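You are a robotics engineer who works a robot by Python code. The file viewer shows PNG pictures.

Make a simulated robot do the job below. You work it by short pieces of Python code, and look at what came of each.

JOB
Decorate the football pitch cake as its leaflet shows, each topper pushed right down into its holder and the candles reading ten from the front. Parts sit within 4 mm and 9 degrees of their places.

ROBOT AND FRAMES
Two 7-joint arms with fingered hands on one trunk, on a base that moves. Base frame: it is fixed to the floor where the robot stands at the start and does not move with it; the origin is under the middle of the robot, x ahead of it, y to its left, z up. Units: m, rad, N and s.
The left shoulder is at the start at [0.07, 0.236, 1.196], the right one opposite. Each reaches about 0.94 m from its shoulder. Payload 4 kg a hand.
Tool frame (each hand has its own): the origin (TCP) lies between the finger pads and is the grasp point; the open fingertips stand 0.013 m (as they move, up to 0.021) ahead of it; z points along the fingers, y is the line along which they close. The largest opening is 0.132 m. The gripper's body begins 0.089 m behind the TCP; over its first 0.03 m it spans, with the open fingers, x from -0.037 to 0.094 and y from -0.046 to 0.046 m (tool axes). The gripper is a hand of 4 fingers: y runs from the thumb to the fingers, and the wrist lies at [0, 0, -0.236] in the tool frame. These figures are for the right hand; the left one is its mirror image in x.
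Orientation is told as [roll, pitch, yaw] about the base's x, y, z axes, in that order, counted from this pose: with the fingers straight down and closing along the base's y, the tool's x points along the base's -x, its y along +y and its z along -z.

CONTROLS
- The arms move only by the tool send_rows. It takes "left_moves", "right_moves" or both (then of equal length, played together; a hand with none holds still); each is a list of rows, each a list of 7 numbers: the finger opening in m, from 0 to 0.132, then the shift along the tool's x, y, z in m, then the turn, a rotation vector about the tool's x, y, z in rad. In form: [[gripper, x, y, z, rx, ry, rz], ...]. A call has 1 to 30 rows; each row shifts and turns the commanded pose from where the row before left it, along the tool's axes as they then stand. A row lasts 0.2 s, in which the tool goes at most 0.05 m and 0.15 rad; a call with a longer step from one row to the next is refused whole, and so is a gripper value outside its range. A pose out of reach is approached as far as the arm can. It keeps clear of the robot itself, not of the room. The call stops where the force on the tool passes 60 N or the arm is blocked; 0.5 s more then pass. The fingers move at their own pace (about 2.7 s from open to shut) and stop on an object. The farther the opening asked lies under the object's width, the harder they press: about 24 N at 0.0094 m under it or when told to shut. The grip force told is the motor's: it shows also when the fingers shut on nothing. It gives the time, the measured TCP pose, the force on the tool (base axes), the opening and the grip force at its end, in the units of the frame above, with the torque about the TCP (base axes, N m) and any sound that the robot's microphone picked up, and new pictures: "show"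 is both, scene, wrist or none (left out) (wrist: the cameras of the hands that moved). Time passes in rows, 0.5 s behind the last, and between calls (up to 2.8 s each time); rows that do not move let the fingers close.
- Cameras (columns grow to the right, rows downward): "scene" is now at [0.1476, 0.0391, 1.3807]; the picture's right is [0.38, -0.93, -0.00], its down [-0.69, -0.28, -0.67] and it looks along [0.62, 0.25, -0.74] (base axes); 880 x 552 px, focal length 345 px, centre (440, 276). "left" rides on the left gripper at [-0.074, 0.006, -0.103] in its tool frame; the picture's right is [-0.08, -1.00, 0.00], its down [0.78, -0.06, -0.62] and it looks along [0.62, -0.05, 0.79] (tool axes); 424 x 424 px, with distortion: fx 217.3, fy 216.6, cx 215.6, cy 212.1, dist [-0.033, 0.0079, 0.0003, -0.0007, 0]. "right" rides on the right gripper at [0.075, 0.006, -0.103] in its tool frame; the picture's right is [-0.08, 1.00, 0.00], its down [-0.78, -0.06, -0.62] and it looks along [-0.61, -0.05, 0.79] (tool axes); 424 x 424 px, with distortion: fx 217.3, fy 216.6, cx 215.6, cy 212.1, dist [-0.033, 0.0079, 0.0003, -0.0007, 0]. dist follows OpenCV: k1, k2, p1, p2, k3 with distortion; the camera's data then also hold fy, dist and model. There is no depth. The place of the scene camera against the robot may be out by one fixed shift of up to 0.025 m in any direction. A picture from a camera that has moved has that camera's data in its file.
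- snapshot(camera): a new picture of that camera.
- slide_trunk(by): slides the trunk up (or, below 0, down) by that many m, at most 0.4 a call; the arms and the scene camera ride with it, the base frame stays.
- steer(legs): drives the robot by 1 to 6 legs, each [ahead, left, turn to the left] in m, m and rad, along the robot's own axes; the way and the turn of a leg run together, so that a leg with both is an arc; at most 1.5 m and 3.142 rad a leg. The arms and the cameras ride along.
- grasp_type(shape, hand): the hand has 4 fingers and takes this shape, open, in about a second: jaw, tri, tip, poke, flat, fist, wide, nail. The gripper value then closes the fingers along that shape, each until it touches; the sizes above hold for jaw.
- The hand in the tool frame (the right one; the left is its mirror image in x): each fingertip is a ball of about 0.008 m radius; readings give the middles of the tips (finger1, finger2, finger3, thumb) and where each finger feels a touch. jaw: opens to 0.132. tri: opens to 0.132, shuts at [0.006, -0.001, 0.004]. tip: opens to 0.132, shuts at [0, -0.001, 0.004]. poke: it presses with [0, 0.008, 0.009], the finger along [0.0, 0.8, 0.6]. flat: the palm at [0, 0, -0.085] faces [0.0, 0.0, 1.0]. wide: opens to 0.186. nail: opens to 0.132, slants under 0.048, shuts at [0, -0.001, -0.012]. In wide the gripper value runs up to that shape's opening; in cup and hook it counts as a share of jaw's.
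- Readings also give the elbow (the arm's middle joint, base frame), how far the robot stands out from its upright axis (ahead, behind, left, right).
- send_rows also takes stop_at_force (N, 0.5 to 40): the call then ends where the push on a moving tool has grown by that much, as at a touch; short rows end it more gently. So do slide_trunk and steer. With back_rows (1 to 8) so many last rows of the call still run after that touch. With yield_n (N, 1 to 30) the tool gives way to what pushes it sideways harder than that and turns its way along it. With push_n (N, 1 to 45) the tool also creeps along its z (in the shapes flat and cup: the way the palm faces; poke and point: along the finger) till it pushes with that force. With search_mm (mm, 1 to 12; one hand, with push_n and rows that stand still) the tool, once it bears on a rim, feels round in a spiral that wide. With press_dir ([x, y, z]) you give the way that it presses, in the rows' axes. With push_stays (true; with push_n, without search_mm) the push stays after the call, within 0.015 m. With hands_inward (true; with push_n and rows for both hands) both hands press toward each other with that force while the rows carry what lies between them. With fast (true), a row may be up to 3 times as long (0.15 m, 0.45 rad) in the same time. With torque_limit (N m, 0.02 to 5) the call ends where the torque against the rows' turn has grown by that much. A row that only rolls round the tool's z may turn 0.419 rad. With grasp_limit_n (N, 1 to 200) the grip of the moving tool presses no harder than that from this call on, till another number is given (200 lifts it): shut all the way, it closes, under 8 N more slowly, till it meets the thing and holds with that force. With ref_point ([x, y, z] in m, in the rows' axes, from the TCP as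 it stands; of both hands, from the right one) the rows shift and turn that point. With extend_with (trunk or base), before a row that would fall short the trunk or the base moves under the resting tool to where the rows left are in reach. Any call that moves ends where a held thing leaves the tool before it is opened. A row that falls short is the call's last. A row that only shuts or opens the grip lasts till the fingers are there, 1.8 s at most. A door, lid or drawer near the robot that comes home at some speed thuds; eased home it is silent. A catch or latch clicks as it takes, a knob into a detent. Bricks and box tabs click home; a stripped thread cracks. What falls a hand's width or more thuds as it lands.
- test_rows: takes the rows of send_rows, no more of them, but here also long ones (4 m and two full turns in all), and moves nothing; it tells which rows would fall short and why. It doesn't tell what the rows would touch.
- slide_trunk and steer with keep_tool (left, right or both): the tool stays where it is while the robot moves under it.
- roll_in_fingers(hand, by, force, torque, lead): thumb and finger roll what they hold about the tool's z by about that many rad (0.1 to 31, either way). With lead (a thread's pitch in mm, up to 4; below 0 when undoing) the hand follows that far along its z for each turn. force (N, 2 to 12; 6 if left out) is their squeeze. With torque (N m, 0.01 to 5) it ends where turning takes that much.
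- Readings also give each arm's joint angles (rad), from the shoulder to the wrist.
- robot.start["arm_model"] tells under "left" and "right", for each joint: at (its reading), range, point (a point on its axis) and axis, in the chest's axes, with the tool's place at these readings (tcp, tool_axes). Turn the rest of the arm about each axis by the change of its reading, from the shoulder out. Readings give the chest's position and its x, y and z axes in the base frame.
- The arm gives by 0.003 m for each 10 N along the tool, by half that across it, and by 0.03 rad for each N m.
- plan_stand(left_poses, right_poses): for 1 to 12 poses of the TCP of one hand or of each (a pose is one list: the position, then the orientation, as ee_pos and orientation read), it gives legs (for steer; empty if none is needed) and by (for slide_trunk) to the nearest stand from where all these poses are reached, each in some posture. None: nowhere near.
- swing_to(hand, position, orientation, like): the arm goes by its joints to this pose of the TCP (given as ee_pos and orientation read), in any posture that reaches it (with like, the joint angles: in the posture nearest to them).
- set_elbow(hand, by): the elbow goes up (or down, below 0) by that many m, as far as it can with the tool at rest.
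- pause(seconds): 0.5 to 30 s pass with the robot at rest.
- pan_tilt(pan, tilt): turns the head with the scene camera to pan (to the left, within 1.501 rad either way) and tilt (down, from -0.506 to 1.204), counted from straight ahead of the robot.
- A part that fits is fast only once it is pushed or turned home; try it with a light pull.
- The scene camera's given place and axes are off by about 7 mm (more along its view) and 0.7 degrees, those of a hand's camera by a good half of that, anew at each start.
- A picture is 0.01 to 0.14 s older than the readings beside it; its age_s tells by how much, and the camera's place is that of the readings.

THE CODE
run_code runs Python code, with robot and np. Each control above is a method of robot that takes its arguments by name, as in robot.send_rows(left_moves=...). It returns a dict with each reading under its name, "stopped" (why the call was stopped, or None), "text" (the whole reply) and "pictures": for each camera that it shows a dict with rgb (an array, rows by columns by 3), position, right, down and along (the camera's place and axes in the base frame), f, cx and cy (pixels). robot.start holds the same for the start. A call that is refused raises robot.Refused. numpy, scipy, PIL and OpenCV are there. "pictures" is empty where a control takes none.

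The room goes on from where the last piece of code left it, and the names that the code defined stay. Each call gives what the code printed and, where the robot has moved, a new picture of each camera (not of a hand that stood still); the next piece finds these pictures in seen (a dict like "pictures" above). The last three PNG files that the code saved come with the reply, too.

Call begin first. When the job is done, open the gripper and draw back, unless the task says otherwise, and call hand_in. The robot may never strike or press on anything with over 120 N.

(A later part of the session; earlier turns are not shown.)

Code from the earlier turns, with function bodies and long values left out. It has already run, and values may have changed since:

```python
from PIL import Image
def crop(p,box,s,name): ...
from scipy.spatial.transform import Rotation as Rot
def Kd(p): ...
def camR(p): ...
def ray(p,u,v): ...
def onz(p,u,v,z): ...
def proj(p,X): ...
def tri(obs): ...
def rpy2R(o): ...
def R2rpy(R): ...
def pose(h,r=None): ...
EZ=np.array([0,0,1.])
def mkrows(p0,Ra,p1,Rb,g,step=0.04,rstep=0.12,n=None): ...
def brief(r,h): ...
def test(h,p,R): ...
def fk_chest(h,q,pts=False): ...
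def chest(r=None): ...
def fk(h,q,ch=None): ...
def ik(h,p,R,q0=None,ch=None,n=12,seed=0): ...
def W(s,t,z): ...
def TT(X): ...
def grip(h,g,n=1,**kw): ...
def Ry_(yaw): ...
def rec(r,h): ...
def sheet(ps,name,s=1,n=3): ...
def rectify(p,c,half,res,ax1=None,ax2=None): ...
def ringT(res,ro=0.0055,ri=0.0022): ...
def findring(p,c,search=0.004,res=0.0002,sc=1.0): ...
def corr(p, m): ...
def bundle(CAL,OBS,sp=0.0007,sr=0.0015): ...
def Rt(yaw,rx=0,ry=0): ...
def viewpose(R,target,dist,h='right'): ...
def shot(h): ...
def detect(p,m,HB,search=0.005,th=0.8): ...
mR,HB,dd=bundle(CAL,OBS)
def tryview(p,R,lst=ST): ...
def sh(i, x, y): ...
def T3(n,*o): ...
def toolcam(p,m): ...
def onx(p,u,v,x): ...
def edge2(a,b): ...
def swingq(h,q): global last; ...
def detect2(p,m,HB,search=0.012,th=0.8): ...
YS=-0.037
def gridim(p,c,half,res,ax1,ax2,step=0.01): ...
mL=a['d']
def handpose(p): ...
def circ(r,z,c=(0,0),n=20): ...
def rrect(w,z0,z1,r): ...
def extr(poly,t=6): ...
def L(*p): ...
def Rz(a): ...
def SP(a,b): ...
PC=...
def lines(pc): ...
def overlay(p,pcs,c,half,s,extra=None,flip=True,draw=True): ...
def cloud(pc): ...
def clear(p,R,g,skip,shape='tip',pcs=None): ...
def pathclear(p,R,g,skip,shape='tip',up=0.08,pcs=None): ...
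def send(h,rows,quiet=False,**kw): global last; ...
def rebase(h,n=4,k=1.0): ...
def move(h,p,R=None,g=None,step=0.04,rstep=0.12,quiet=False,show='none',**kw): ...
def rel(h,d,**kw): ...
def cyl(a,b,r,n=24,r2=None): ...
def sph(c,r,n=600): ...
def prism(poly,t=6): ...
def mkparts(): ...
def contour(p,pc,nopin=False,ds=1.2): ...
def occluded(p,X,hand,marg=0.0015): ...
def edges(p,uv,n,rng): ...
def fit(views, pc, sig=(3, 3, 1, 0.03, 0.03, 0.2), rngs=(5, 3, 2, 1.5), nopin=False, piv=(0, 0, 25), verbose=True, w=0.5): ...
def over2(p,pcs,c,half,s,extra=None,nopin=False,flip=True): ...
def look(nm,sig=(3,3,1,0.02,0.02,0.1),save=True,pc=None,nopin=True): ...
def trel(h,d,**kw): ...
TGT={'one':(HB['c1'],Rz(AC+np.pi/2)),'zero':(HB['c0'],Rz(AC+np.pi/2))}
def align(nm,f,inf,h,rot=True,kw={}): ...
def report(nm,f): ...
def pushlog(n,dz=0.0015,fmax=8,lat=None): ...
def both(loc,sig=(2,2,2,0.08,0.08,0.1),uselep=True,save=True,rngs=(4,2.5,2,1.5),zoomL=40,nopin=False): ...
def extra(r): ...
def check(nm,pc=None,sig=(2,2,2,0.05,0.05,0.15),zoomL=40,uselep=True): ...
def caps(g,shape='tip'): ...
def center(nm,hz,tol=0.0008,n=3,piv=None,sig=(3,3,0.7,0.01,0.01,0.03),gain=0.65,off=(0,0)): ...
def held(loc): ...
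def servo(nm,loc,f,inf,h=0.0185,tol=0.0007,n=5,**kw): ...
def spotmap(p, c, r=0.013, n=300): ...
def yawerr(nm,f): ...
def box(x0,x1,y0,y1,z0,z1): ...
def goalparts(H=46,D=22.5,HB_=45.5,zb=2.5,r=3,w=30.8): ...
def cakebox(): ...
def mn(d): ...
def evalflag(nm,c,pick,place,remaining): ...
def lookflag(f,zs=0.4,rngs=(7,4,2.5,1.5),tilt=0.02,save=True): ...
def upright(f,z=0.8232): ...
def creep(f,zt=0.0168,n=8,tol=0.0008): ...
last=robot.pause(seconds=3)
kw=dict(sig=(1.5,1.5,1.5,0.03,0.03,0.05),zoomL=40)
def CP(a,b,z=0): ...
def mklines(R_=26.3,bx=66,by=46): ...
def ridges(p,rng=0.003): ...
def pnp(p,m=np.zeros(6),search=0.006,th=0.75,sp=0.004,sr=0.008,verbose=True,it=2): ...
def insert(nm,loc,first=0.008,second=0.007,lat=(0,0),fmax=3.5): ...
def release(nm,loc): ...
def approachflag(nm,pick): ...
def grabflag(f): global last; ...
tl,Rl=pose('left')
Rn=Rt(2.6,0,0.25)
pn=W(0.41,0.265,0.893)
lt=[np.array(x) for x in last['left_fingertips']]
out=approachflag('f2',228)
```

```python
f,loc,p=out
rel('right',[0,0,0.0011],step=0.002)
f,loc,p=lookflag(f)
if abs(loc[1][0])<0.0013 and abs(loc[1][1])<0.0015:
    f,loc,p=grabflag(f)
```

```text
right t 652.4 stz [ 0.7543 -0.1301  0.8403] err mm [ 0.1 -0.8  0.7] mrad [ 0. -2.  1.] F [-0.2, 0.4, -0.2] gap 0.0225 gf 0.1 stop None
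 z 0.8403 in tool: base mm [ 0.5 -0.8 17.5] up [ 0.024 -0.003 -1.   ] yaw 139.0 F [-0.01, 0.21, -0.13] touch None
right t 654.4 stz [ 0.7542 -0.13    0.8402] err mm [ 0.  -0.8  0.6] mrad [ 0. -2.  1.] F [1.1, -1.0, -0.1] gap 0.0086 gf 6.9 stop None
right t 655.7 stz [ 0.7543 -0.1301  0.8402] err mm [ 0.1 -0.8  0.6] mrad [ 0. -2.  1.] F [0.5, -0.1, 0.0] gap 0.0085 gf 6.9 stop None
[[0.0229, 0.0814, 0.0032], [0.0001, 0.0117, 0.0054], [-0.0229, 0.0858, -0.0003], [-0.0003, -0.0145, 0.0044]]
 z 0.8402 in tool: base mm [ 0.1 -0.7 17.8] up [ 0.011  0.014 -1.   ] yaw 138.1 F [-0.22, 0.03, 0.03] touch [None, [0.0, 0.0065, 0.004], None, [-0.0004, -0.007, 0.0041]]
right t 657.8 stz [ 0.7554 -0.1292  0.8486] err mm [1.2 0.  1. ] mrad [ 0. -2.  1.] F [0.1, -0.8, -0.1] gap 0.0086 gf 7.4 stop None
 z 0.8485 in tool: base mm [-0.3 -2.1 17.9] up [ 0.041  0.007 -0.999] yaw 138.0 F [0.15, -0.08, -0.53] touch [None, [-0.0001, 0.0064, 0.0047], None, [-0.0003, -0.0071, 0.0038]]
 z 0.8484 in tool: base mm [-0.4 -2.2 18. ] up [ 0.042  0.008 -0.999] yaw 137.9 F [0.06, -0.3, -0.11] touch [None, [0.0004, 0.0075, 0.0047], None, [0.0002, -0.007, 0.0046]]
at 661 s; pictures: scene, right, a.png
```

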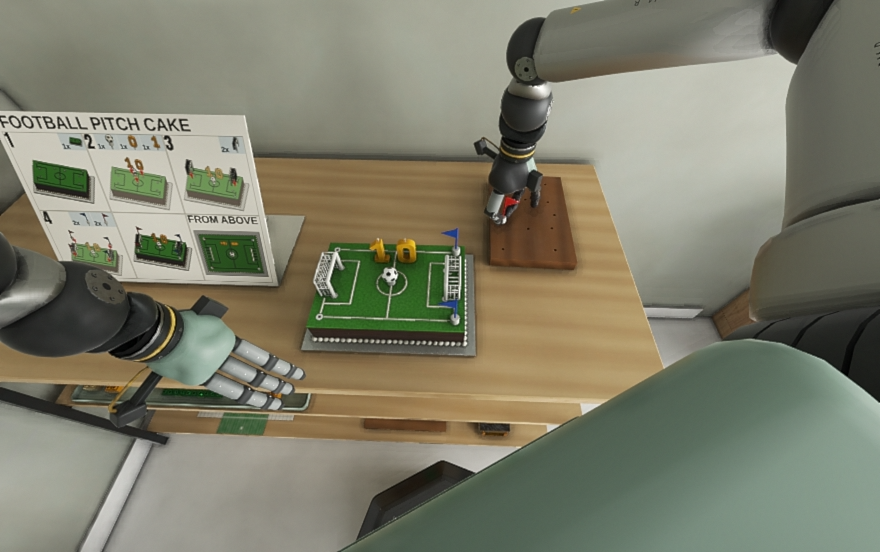

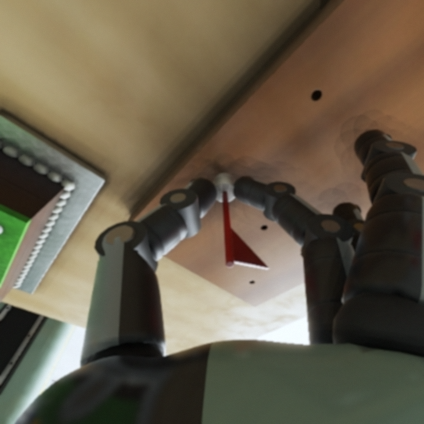

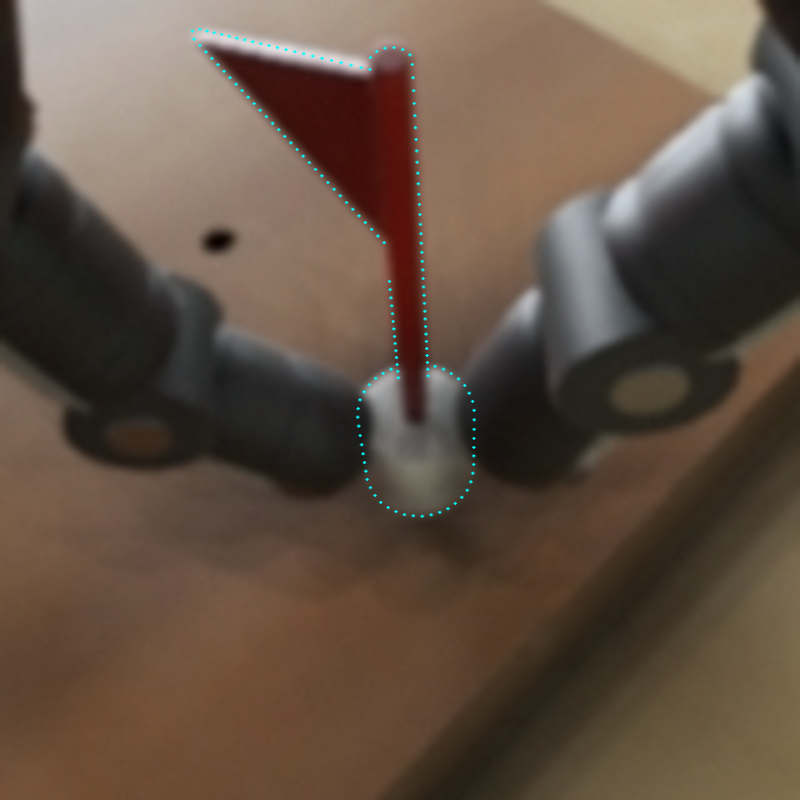

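```python
r=rel('right',[0,0,0.016],step=0.002)
f,loc,p=lookflag(held(loc),tilt=0.05)
loc0=[loc[0],loc[1].copy(),loc[2].copy()]
r=rel('right',[0,0,0.04],step=0.008)
r=rel('right',[0,0,0.095],step=0.02)
last=robot.pause(seconds=0.6)
f,loc,p=lookflag(held(loc),tilt=0.05)
tb,tR=TGT['f2']
Rp=tR@loc[2].T
print(TT(tb),np.degrees(TT(Rot.from_matrix(Rp@Ry_(np.radians(228)).T).as_rotvec())).round(1))
test('right',HB['FL']+0.14*EZ,Rp)
```

```text
right t 662.9 stz [ 0.7545 -0.1286  0.865 ] err mm [0.3 0.6 1.4] mrad [ 0. -2.  1.] F [-0.2, 0.0, 0.7] gap 0.0085 gf 6.6 stop None
 z 0.8649 in tool: base mm [-1.  -2.  18.4] up [ 0.015  0.015 -1.   ] yaw 138.1 F [0.35, 0.31, 0.03] touch [None, [0.0, 0.0066, 0.0048], None, [-0.0008, -0.0072, 0.0039]]
right t 665.0 stz [ 0.7521 -0.1274  0.9064] err mm [-2.   1.9  2.8] mrad [ 1. -2.  1.] F [-0.2, 0.2, -0.6] gap 0.0086 gf 7.2 stop None
right t 666.5 stz [ 0.755  -0.1298  1.0023] err mm [ 0.8 -0.5  3.7] mrad [ 0. -2.  1.] F [0.6, 1.0, 0.3] gap 0.0086 gf 6.8 stop None
 z 1.0009 in tool: base mm [-1.3 -1.8 17.9] up [-0.007  0.083 -0.997] yaw 137.6 F [-0.05, -0.03, 0.17] touch [None, [0.0003, 0.0068, 0.0055], None, [-0.0003, -0.0064, 0.0035]]
[0.6465 0.1946 0.8561] [-3.5 -3.2 -0.7]
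every row is in reach
right fingertips at the last pose, as now bent (base frame): [[0.612, 0.41, 0.997], [0.544, 0.412, 0.989], [0.594, 0.367, 0.998], [0.52, 0.422, 0.99]]
at 668 s; pictures: scene, right, a.png
```

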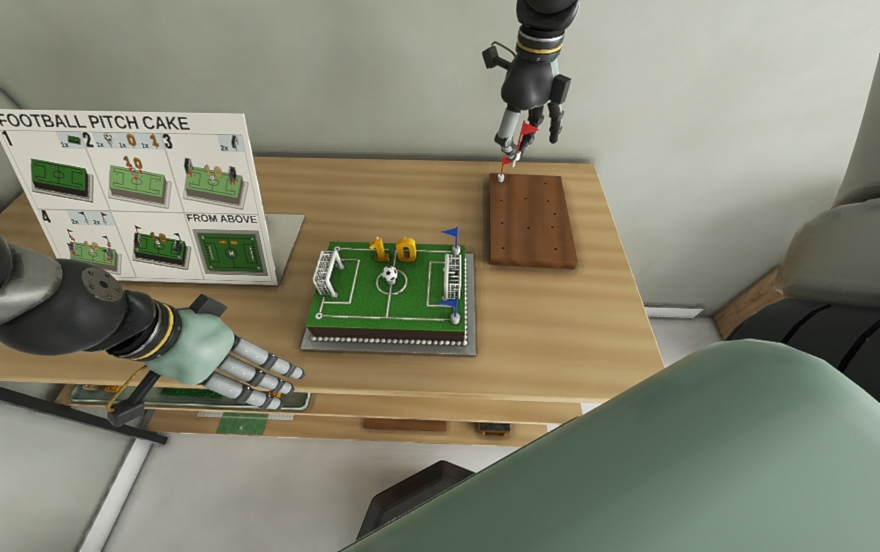

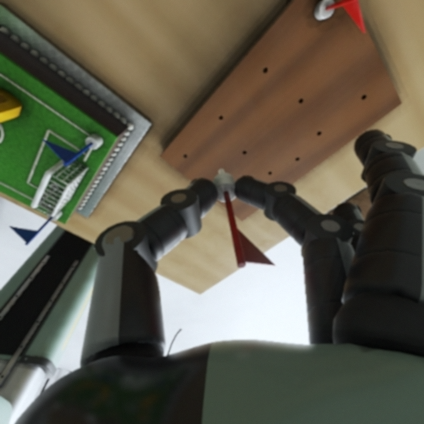

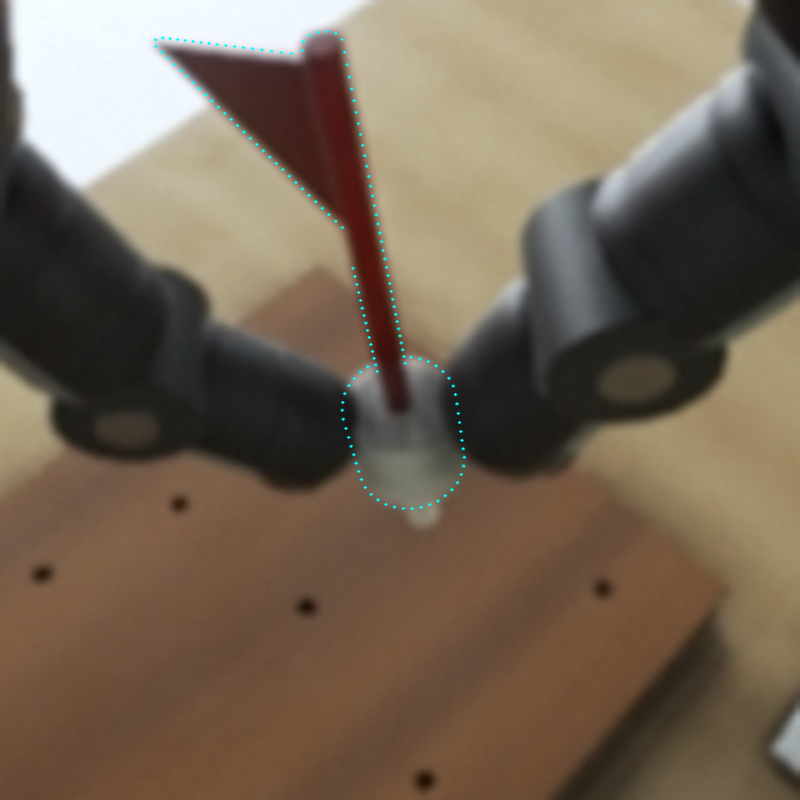

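```python
for i in range(3):
    last=robot.pause(seconds=1.0)
    f,loc,p=lookflag(held(loc),tilt=0.05);print(last['right_fingertips'][1],last['right_fingertips'][3],last['right_finger_gap'])
```

```text
z 1.0009 in tool: base mm [-1.6 -1.8 18.4] up [-0.012  0.084 -0.996] yaw 137.6 F [-0.07, 0.41, 0.11] touch [None, [0.0002, 0.006, 0.0043], None, [0.0006, -0.0061, 0.0034]]
[-0.0003, 0.0125, 0.006] [0.0002, -0.0136, 0.0034] 0.0086
 z 1.0009 in tool: base mm [-1.8 -2.  19.1] up [-0.012  0.053 -0.999] yaw 138.0 F [-0.26, 0.3, -0.41] touch [None, [0.0003, 0.0071, 0.0049], None, [0.0, -0.006, 0.0047]]
[0.0003, 0.0129, 0.0052] [0.0002, -0.0139, 0.0031] 0.0085
 z 1.0009 in tool: base mm [-2.2 -1.9 19.6] up [-0.016  0.053 -0.998] yaw 138.0 F [-0.31, 0.03, -0.28] touch [None, [-0.0005, 0.0067, 0.0048], None, [0.0002, -0.0052, 0.0037]]
[0.0003, 0.0129, 0.0052] [0.0002, -0.0139, 0.0031] 0.0085
at 672 s; pictures: scene, a.png
```

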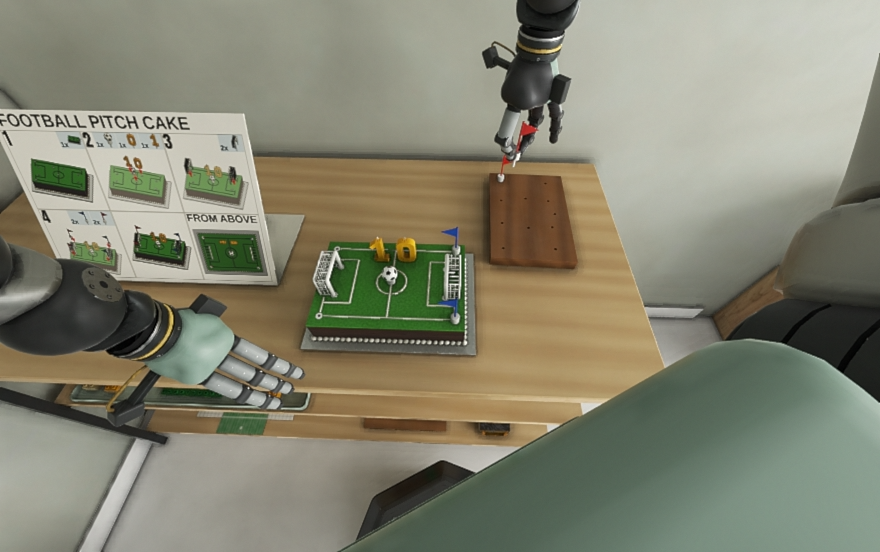

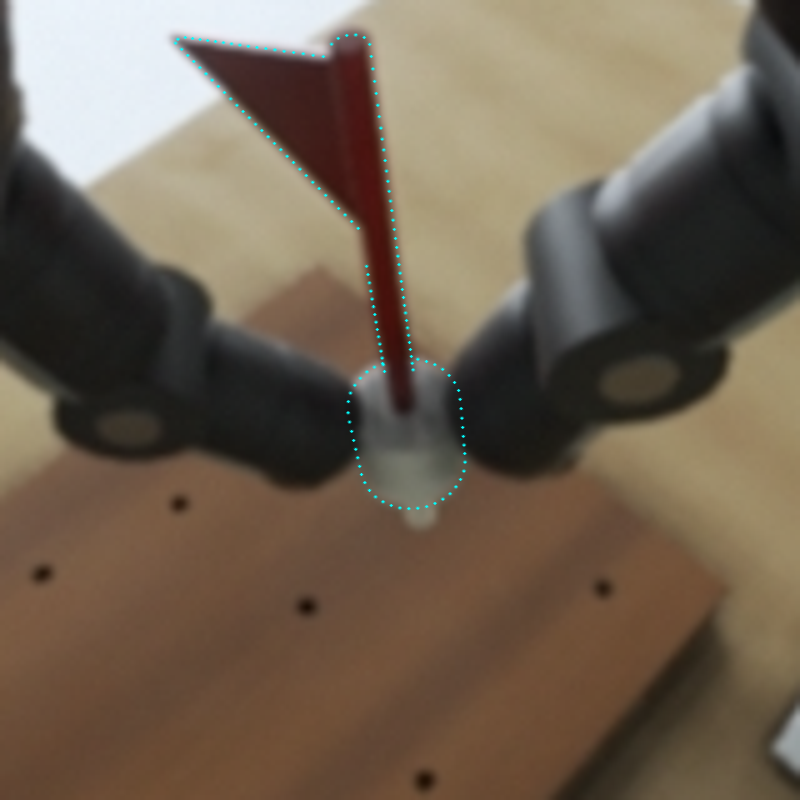

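```python
loc[1]=np.array([-0.001,-0.0018,0.018])
r=move('right',HB['FL']+0.14*EZ,Ry_(np.radians(228)),step=0.02)
print(last['right_joint angles'])
r=move('right',HB['FL']+0.085*EZ,step=0.01,stop_at_force=4)
rebase('right',2)
f,loc,inf=both(loc,**kw);report('f2',f)
```

```text
right t 676.7 stz [0.6489 0.1955 0.9971] err mm [2.4 1.  1. ] mrad [-6. -1. -5.] F [0.3, -0.1, -0.7] gap 0.0085 gf 6.9 stop None
[2.07, 0.115, -2.068, 1.311, -1.286, 0.586, -2.34]
right t 679.4 stz [0.6465 0.1956 0.9406] err mm [ 0.   1.  -0.5] mrad [-6. -1. -5.] F [0.5, 0.8, -0.3] gap 0.0085 gf 7.0 stop None
flag n [89, 99] medres [0.29, 0.23] shift [-1.34 -0.09  0.55] rot deg [-0.4  1.8  5. ] sd [0.1  0.09 0.12] [0.2 0.3 0.5] bias [-0.26 -0.59]
 hand vis-read [ 0.7  0.8 -0. ]  in tool: base [-2.7 -3.2 17.4] up [ 0.015  0.071 -0.997] yaw 133.2
 >> tip-hole [-4.5  2.5 51.2] base-hole [-3.5  1.9 67.2] rot err deg [2.  3.4 4.8]
at 680 s; pictures: scene, right, a.png, b.png
```

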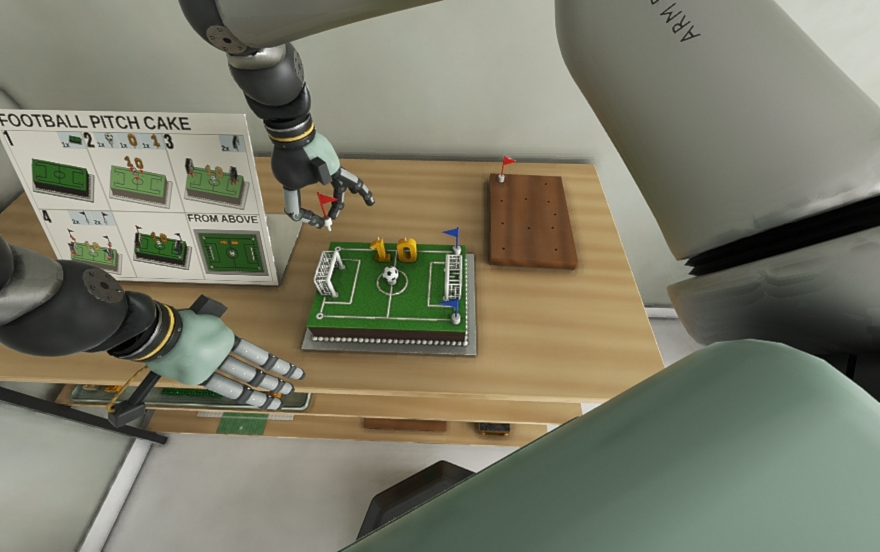

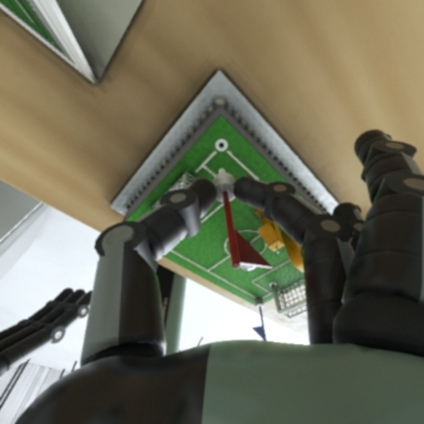

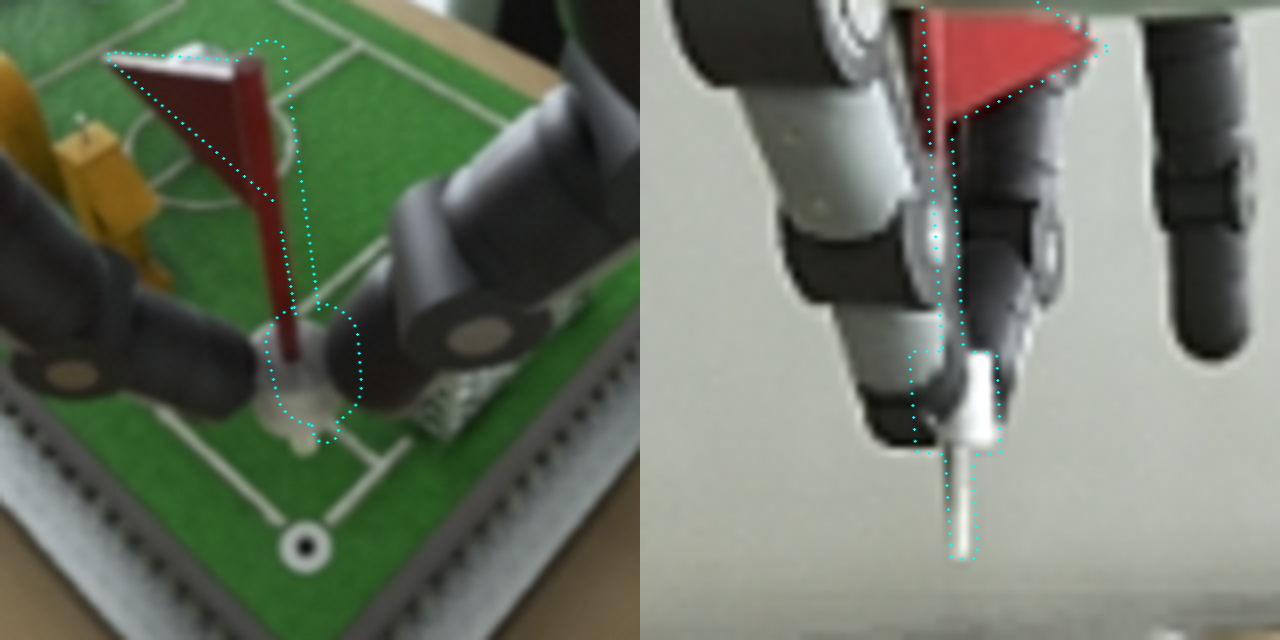

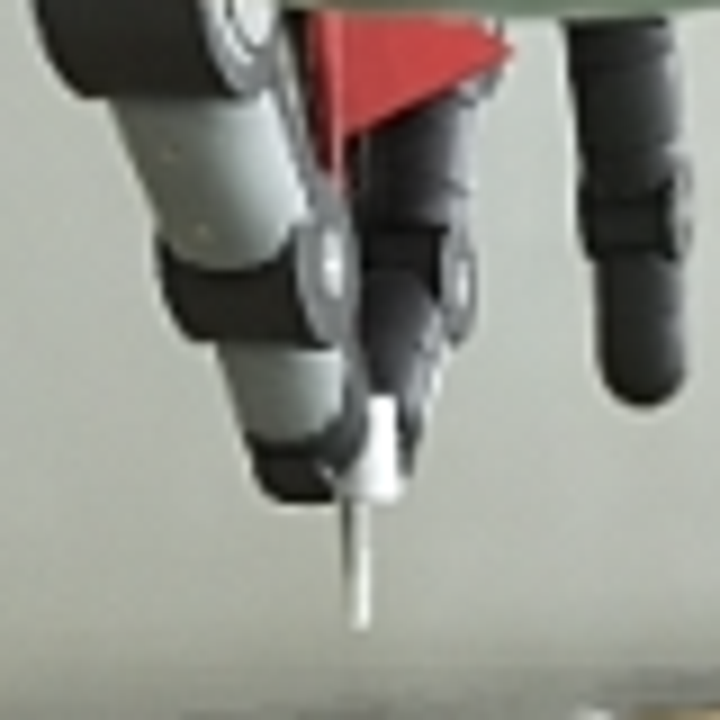

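```python
def score(views,f,nopin=False):
    s=0
    for p,hand in views:
        V,n,_=contour(p,f,nopin);X=f[1]+V/1000@f[2].T;m=~occluded(p,X,hand);uv=proj(p,X[m]);n=n[m]
        e,wt=edges(p,uv,n,1.5);r=((uv-e)*n).sum(1)-0.3
        s+=(wt*np.exp(-0.5*(r/0.45)**2)).sum()
    return s
fit1=fit
def fitm(views,pc,**k):
    R=views[0][1][1];best=None;k2=dict(k);k2['verbose']=False
    for dy in (0,0.0013,-0.0013,0.0026):
        g=fit1(views,[pc[0],pc[1]+R[:,1]*dy,pc[2]],**k2);s=score(views,g,k.get('nopin',False))
        if best is None or s>best[0]+1: best=(s,g,dy)
    k3=dict(k);k3['rngs']=(1.5,);g=fit1(views,best[1],**k3)
    print(' score %.0f start %.1f'%(best[0],best[2]*1000));return g
def both(loc,sig=(2,2,2,0.08,0.08,0.1),uselep=True,save=True,rngs=(4,2.5,2,1.5),zoomL=40,nopin=False):
    p=shot('right');g=last['right_finger_gap'];shape=last['right_shape']
    tp,R,q=handpose(p);hd=(tp,R,g,shape);views=[(q,hd)]
    if uselep:
        pl_=robot.snapshot(camera='left')['pictures']['left'];ql=pnp(pl_,mL,verbose=False);views.append((ql,hd))
    f=fitm(views,[loc[0],tp+R@loc[1],R@loc[2]],sig=sig,rngs=rngs,nopin=nopin)
    l2=[f[0],R.T@(f[1]-tp),R.T@f[2]]
    print(' hand vis-read',(TT(tp-p['tcp'])*1000).round(1),' in tool: base',(l2[1]*1000).round(1),'up',l2[2][:,2].round(3),'yaw %.1f'%np.degrees(np.arctan2(l2[2][1,0],l2[2][0,0])))
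    if save:
        c=f[1]+0.02*EZ;ims=[over2(q,[f],c,80,4,nopin=nopin)]
        if uselep: ims+=[over2(ql,[f],c,zoomL,320//zoomL,nopin=nopin)]
        sheet(ims,'a.png',n=len(ims))
        if uselep: Image.fromarray(overlay(ql,[],c,zoomL,360//zoomL)).save('b.png')
    return f,l2,dict(tp=tp,R=R,views=views,p=p)
loc=['flag',np.array([-0.001,-0.0008,0.018]),Rot.from_rotvec([0.04,0,0]).as_matrix()@loc0[2]];print(loc[2][:,2])
f,loc,inf=both(loc,**kw);report('f2',f)
```

```text
[ 0.0147  0.0548 -0.9984]
flag n [181, 72] medres [0.16, 0.26] shift [-0.01 -0.04  0.07] rot deg [ 0.1 -0.1  0. ] sd [0.07 0.09 0.11] [0.1 0.1 0.3] bias [-0.34 -0.04]
 score 181 start 1.3
 hand vis-read [ 0.7  0.6 -0.1]  in tool: base [-0.3  0.3 17.5] up [ 0.016  0.05  -0.999] yaw 138.1
 >> tip-hole [ 0.1  1.5 51.1] base-hole [ 0.8  1.3 67.1] rot err deg [ 1.   2.6 -0.3]
at 680 s; pictures: scene, a.png, b.png
```

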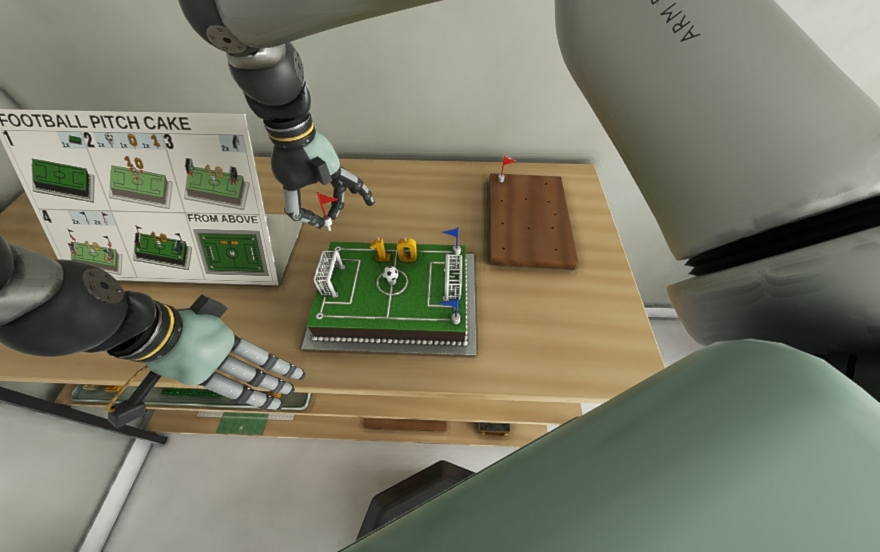

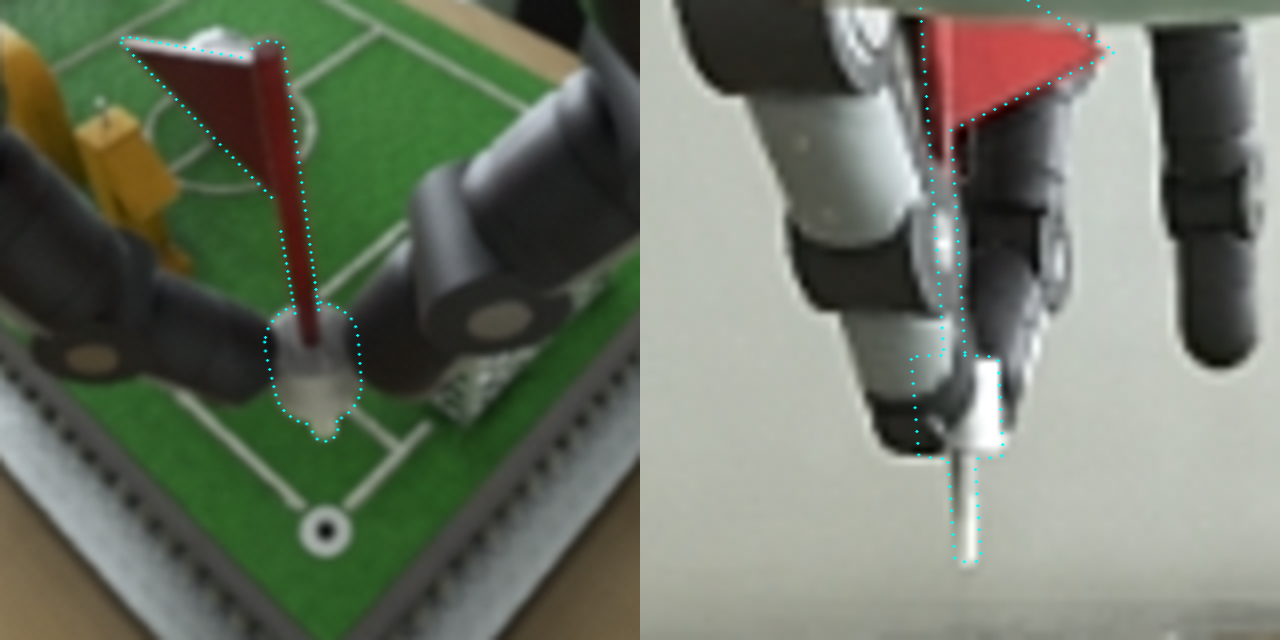

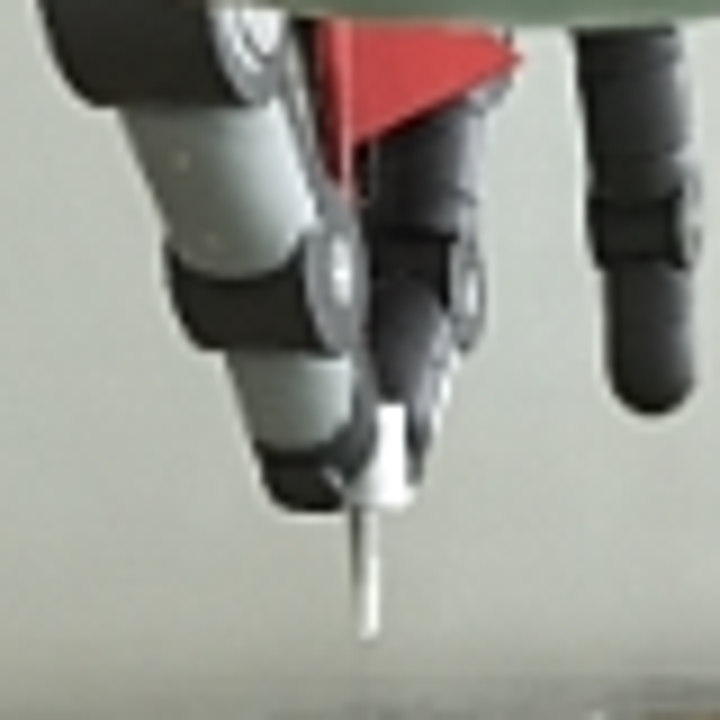

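```python
align('f2',f,inf,0.036,kw=dict(stop_at_force=3))
rebase('right',2)
f,loc,inf=both(loc,**kw);report('f2',f)
pcs={k:v for k,v in PC.items() if k!='f2'}
print(pathclear(HB['FL']+0.017*EZ,inf['R'],0.024,[],pcs=pcs,up=0.075))
```

```text
move by [ -1.6  -0.9 -31.2] rot deg [-1.  -2.6  0.3]
right t 682.3 stz [0.6463 0.1951 0.9117] err mm [0.3 0.5 1.5] mrad [3. 0. 1.] F [0.4, 0.1, 0.3] gap 0.0085 gf 6.9 stop None
flag n [186, 97] medres [0.14, 0.29] shift [-0.13 -0.23  0.17] rot deg [ 0.6 -0.5  0.6] sd [0.06 0.08 0.1 ] [0.2 0.1 0.3] bias [-0.27 -0.16]
 score 195 start 1.3
 hand vis-read [-0.6  0.2 -1.4]  in tool: base [-0.1  0.4 17. ] up [ 0.01   0.051 -0.999] yaw 137.9
 >> tip-hole [ 0.3  0.2 21.4] base-hole [ 0.3  0.1 37.4] rot err deg [ 0.4 -0.1  0.2]
{'gF': 11.2}
at 683 s; pictures: scene, right, a.png, b.png
```

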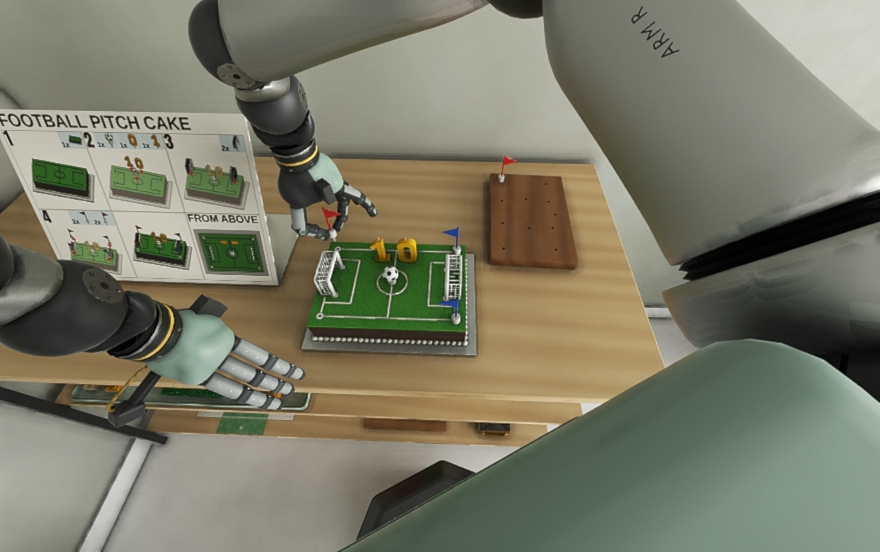

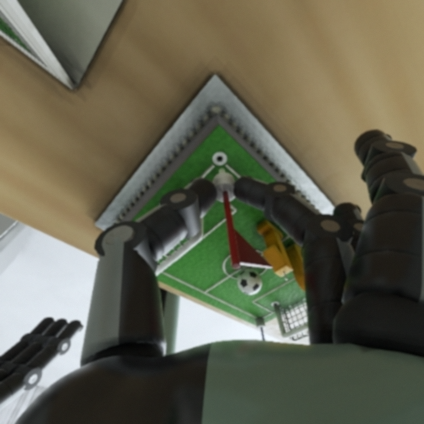

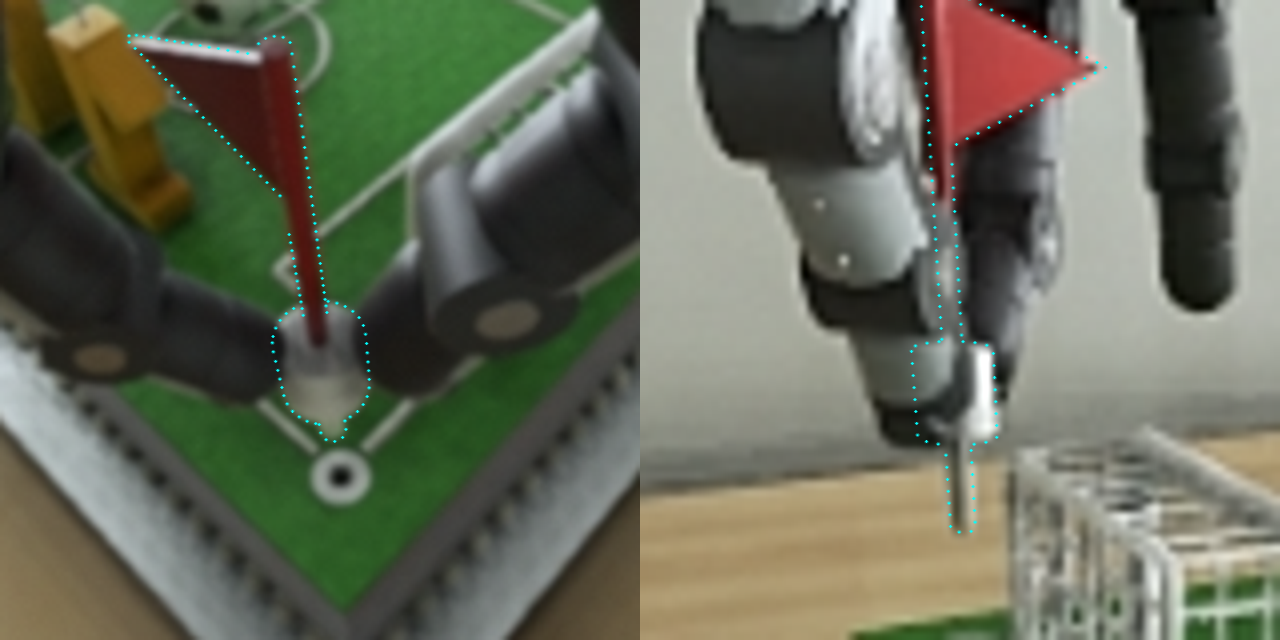

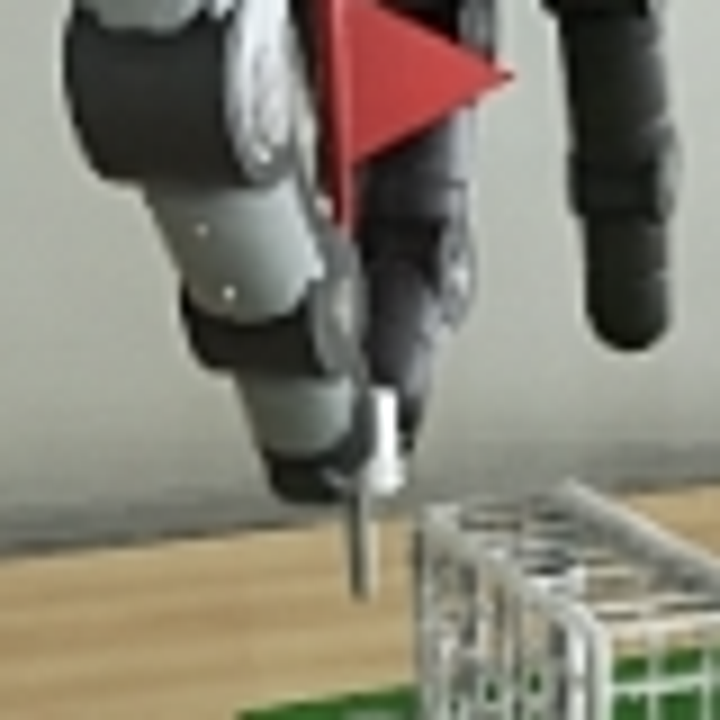

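```python
align('f2',f,inf,0.023,rot=False,kw=dict(stop_at_force=3))
f,loc,inf=both(loc,**kw);report('f2',f)
f,loc,inf=servo('f2',loc,f,inf,h=0.0185,**kw)
```

```text
move by [ -0.3  -0.2 -14.4] rot deg [0. 0. 0.]
right t 684.0 stz [0.6457 0.193  0.8969] err mm [ 0.5 -1.7  0.8] mrad [2. 0. 0.] F [-0.3, 0.3, 0.2] gap 0.0085 gf 6.8 stop None
flag n [192, 92] medres [0.11, 0.29] shift [-0.   -0.01 -0.01] rot deg [-0.  0.  0.] sd [0.07 0.09 0.1 ] [0.1 0.1 0.2] bias [-0.3  -0.21]
 score 225 start 0.0
 hand vis-read [-0.7  1.3 -0.8]  in tool: base [ 0.4  0.4 16.5] up [ 0.004  0.05  -0.999] yaw 137.5
 >> tip-hole [-0.1 -0.4  7.7] base-hole [-0.2 -0.6 23.7] rot err deg [ 0.7 -0.3  0.8]
flag n [195, 91] medres [0.18, 0.28] shift [-0.02 -0.03 -0.03] rot deg [-0.  -0.   0.1] sd [0.07 0.09 0.1 ] [0.1 0.1 0.3] bias [-0.27 -0.25]
 score 220 start 0.0
 hand vis-read [ 0.   0.2 -0.8]  in tool: base [ 0.2  0.3 16.8] up [-0.003  0.052 -0.999] yaw 137.4
 >> tip-hole [0.3 0.6 2.2] base-hole [ 0.1  0.3 18.2] rot err deg [ 1.1 -0.5  1. ]
 move by [0.  0.  0.3] rot deg [-1.1  0.5 -1. ]
flag n [188, 97] medres [0.16, 0.34] shift [ 0.   -0.    0.02] rot deg [-0.   0.   0.1] sd [0.07 0.09 0.1 ] [0.1 0.1 0.3] bias [-0.25 -0.07]
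 score 218 start 0.0
 hand vis-read [-1.9  1.8 -0.3]  in tool: base [ 0.1  0.4 16.7] up [ 0.005  0.05  -0.999] yaw 137.5
 >> tip-hole [-0.6 -0.   3. ] base-hole [-0.6  0.1 19. ] rot err deg [-0.5  0.2 -0. ]
at 687 s; pictures: scene, right, a.png, b.png
```

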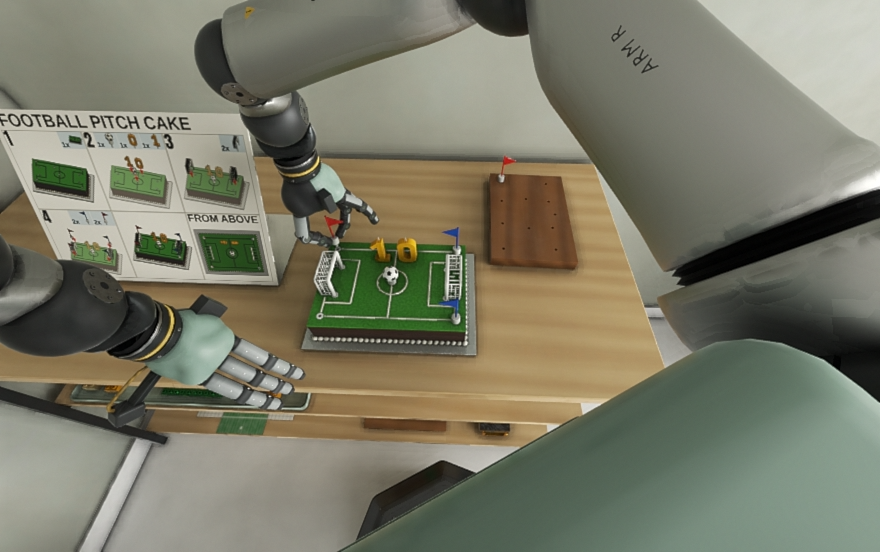

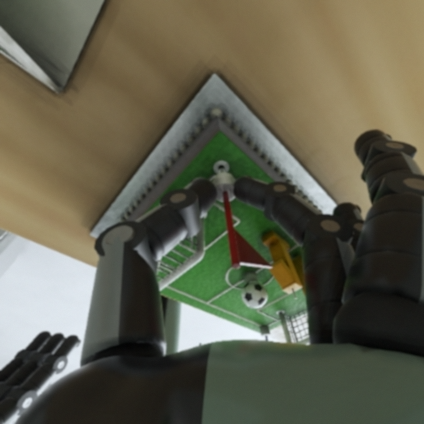

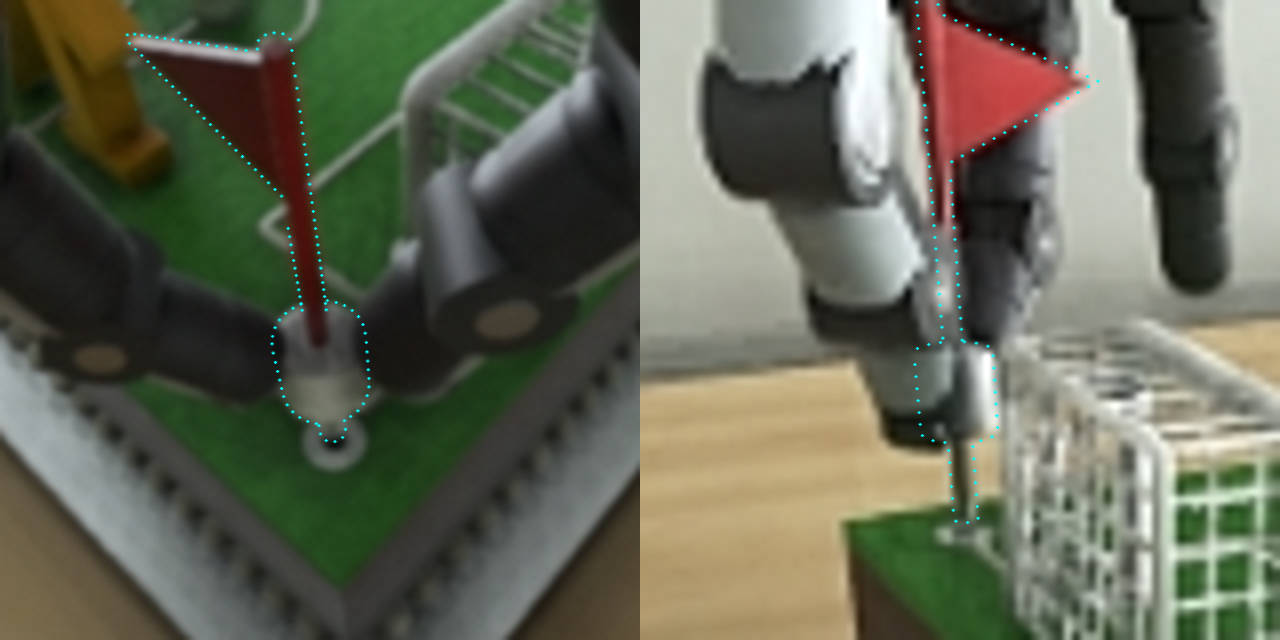

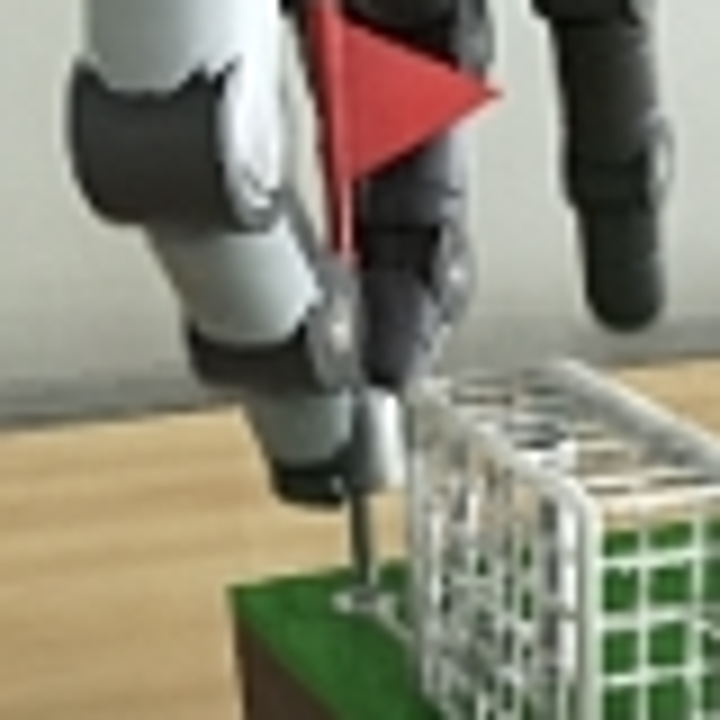

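```python
f,loc,inf=insert('f2',loc,lat=(0.0003,0))
```

```text
right t 689.5 stz [0.6448 0.195  0.8842] err mm [-0.9  0.  -0.1] mrad [3. 1. 2.] F [0.1, -0.2, 0.3] gap 0.0085 gf 7.0 stop None
flag n [176, 81] medres [0.12, 0.27] shift [-0.02 -0.03  0.08] rot deg [ 0.1 -0.1  0.1] sd [0.07 0.08 0.11] [0.2 0.2 0.3] bias [-0.38  0.  ]
 score 187 start 0.0
 hand vis-read [ 0.4 -0.1 -0.8]  in tool: base [-0.2  0.3 17.1] up [ 0.016  0.054 -0.998] yaw 138.2
 >> tip-hole [-0.8 -0.8 -5.7] base-hole [-0.6 -0.6 10.3] rot err deg [-0.7  0.9 -0.7]
[0.12, 0.03, -0.34] [None, [-0.001, 0.0065, 0.0049], None, [0.0001, -0.0068, 0.0041]]
right t 691.9 stz [0.6459 0.196  0.8757] err mm [ 0.   0.8 -1.6] mrad [3. 1. 2.] F [-0.5, 0.1, -0.1] gap 0.0083 gf 7.1 stop None
 cmd z 0.8762 z 0.8745 F [ 0.1 -0.  -0.2] gf 7.1 None []
 cmd z 0.8751 z 0.8733 F [0.  0.2 0.3] gf 7.0 None []
 cmd z 0.8740 z 0.8729 F [-0.1 -0.1  0.1] gf 7.1 None []
 cmd z 0.8729 z 0.8717 F [-0.8  0.2  0.5] gf 7.3 None []
 cmd z 0.8718 z 0.8714 F [0.3 0.3 1.6] gf 7.4 None []
 cmd z 0.8707 z 0.8712 F [0.4 0.2 2.3] gf 6.6 None []
 cmd z 0.8696 z 0.8701 F [-0.3  0.1  4.2] gf 6.7 None []
[None, [-0.0002, 0.0071, 0.0047], None, [0.0006, -0.0079, 0.0051]]
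flag n [188, 77] medres [0.14, 0.3] shift [ 0.   -0.01  0.06] rot deg [ 0.1 -0.1  0.3] sd [0.07 0.09 0.1 ] [0.1 0.1 0.2] bias [-0.35  0.03]
 score 214 start 0.0
 hand vis-read [-1.   1.5  0.7]  in tool: base [ 0.3  0.2 15.8] up [ 0.002  0.055 -0.998] yaw 137.1
 >> tip-hole [  0.4  -0.1 -17. ] base-hole [ 0.5 -0.1 -1. ] rot err deg [-0.1  0.3  0.5]
at 700 s; pictures: scene, right, a.png, b.png
```

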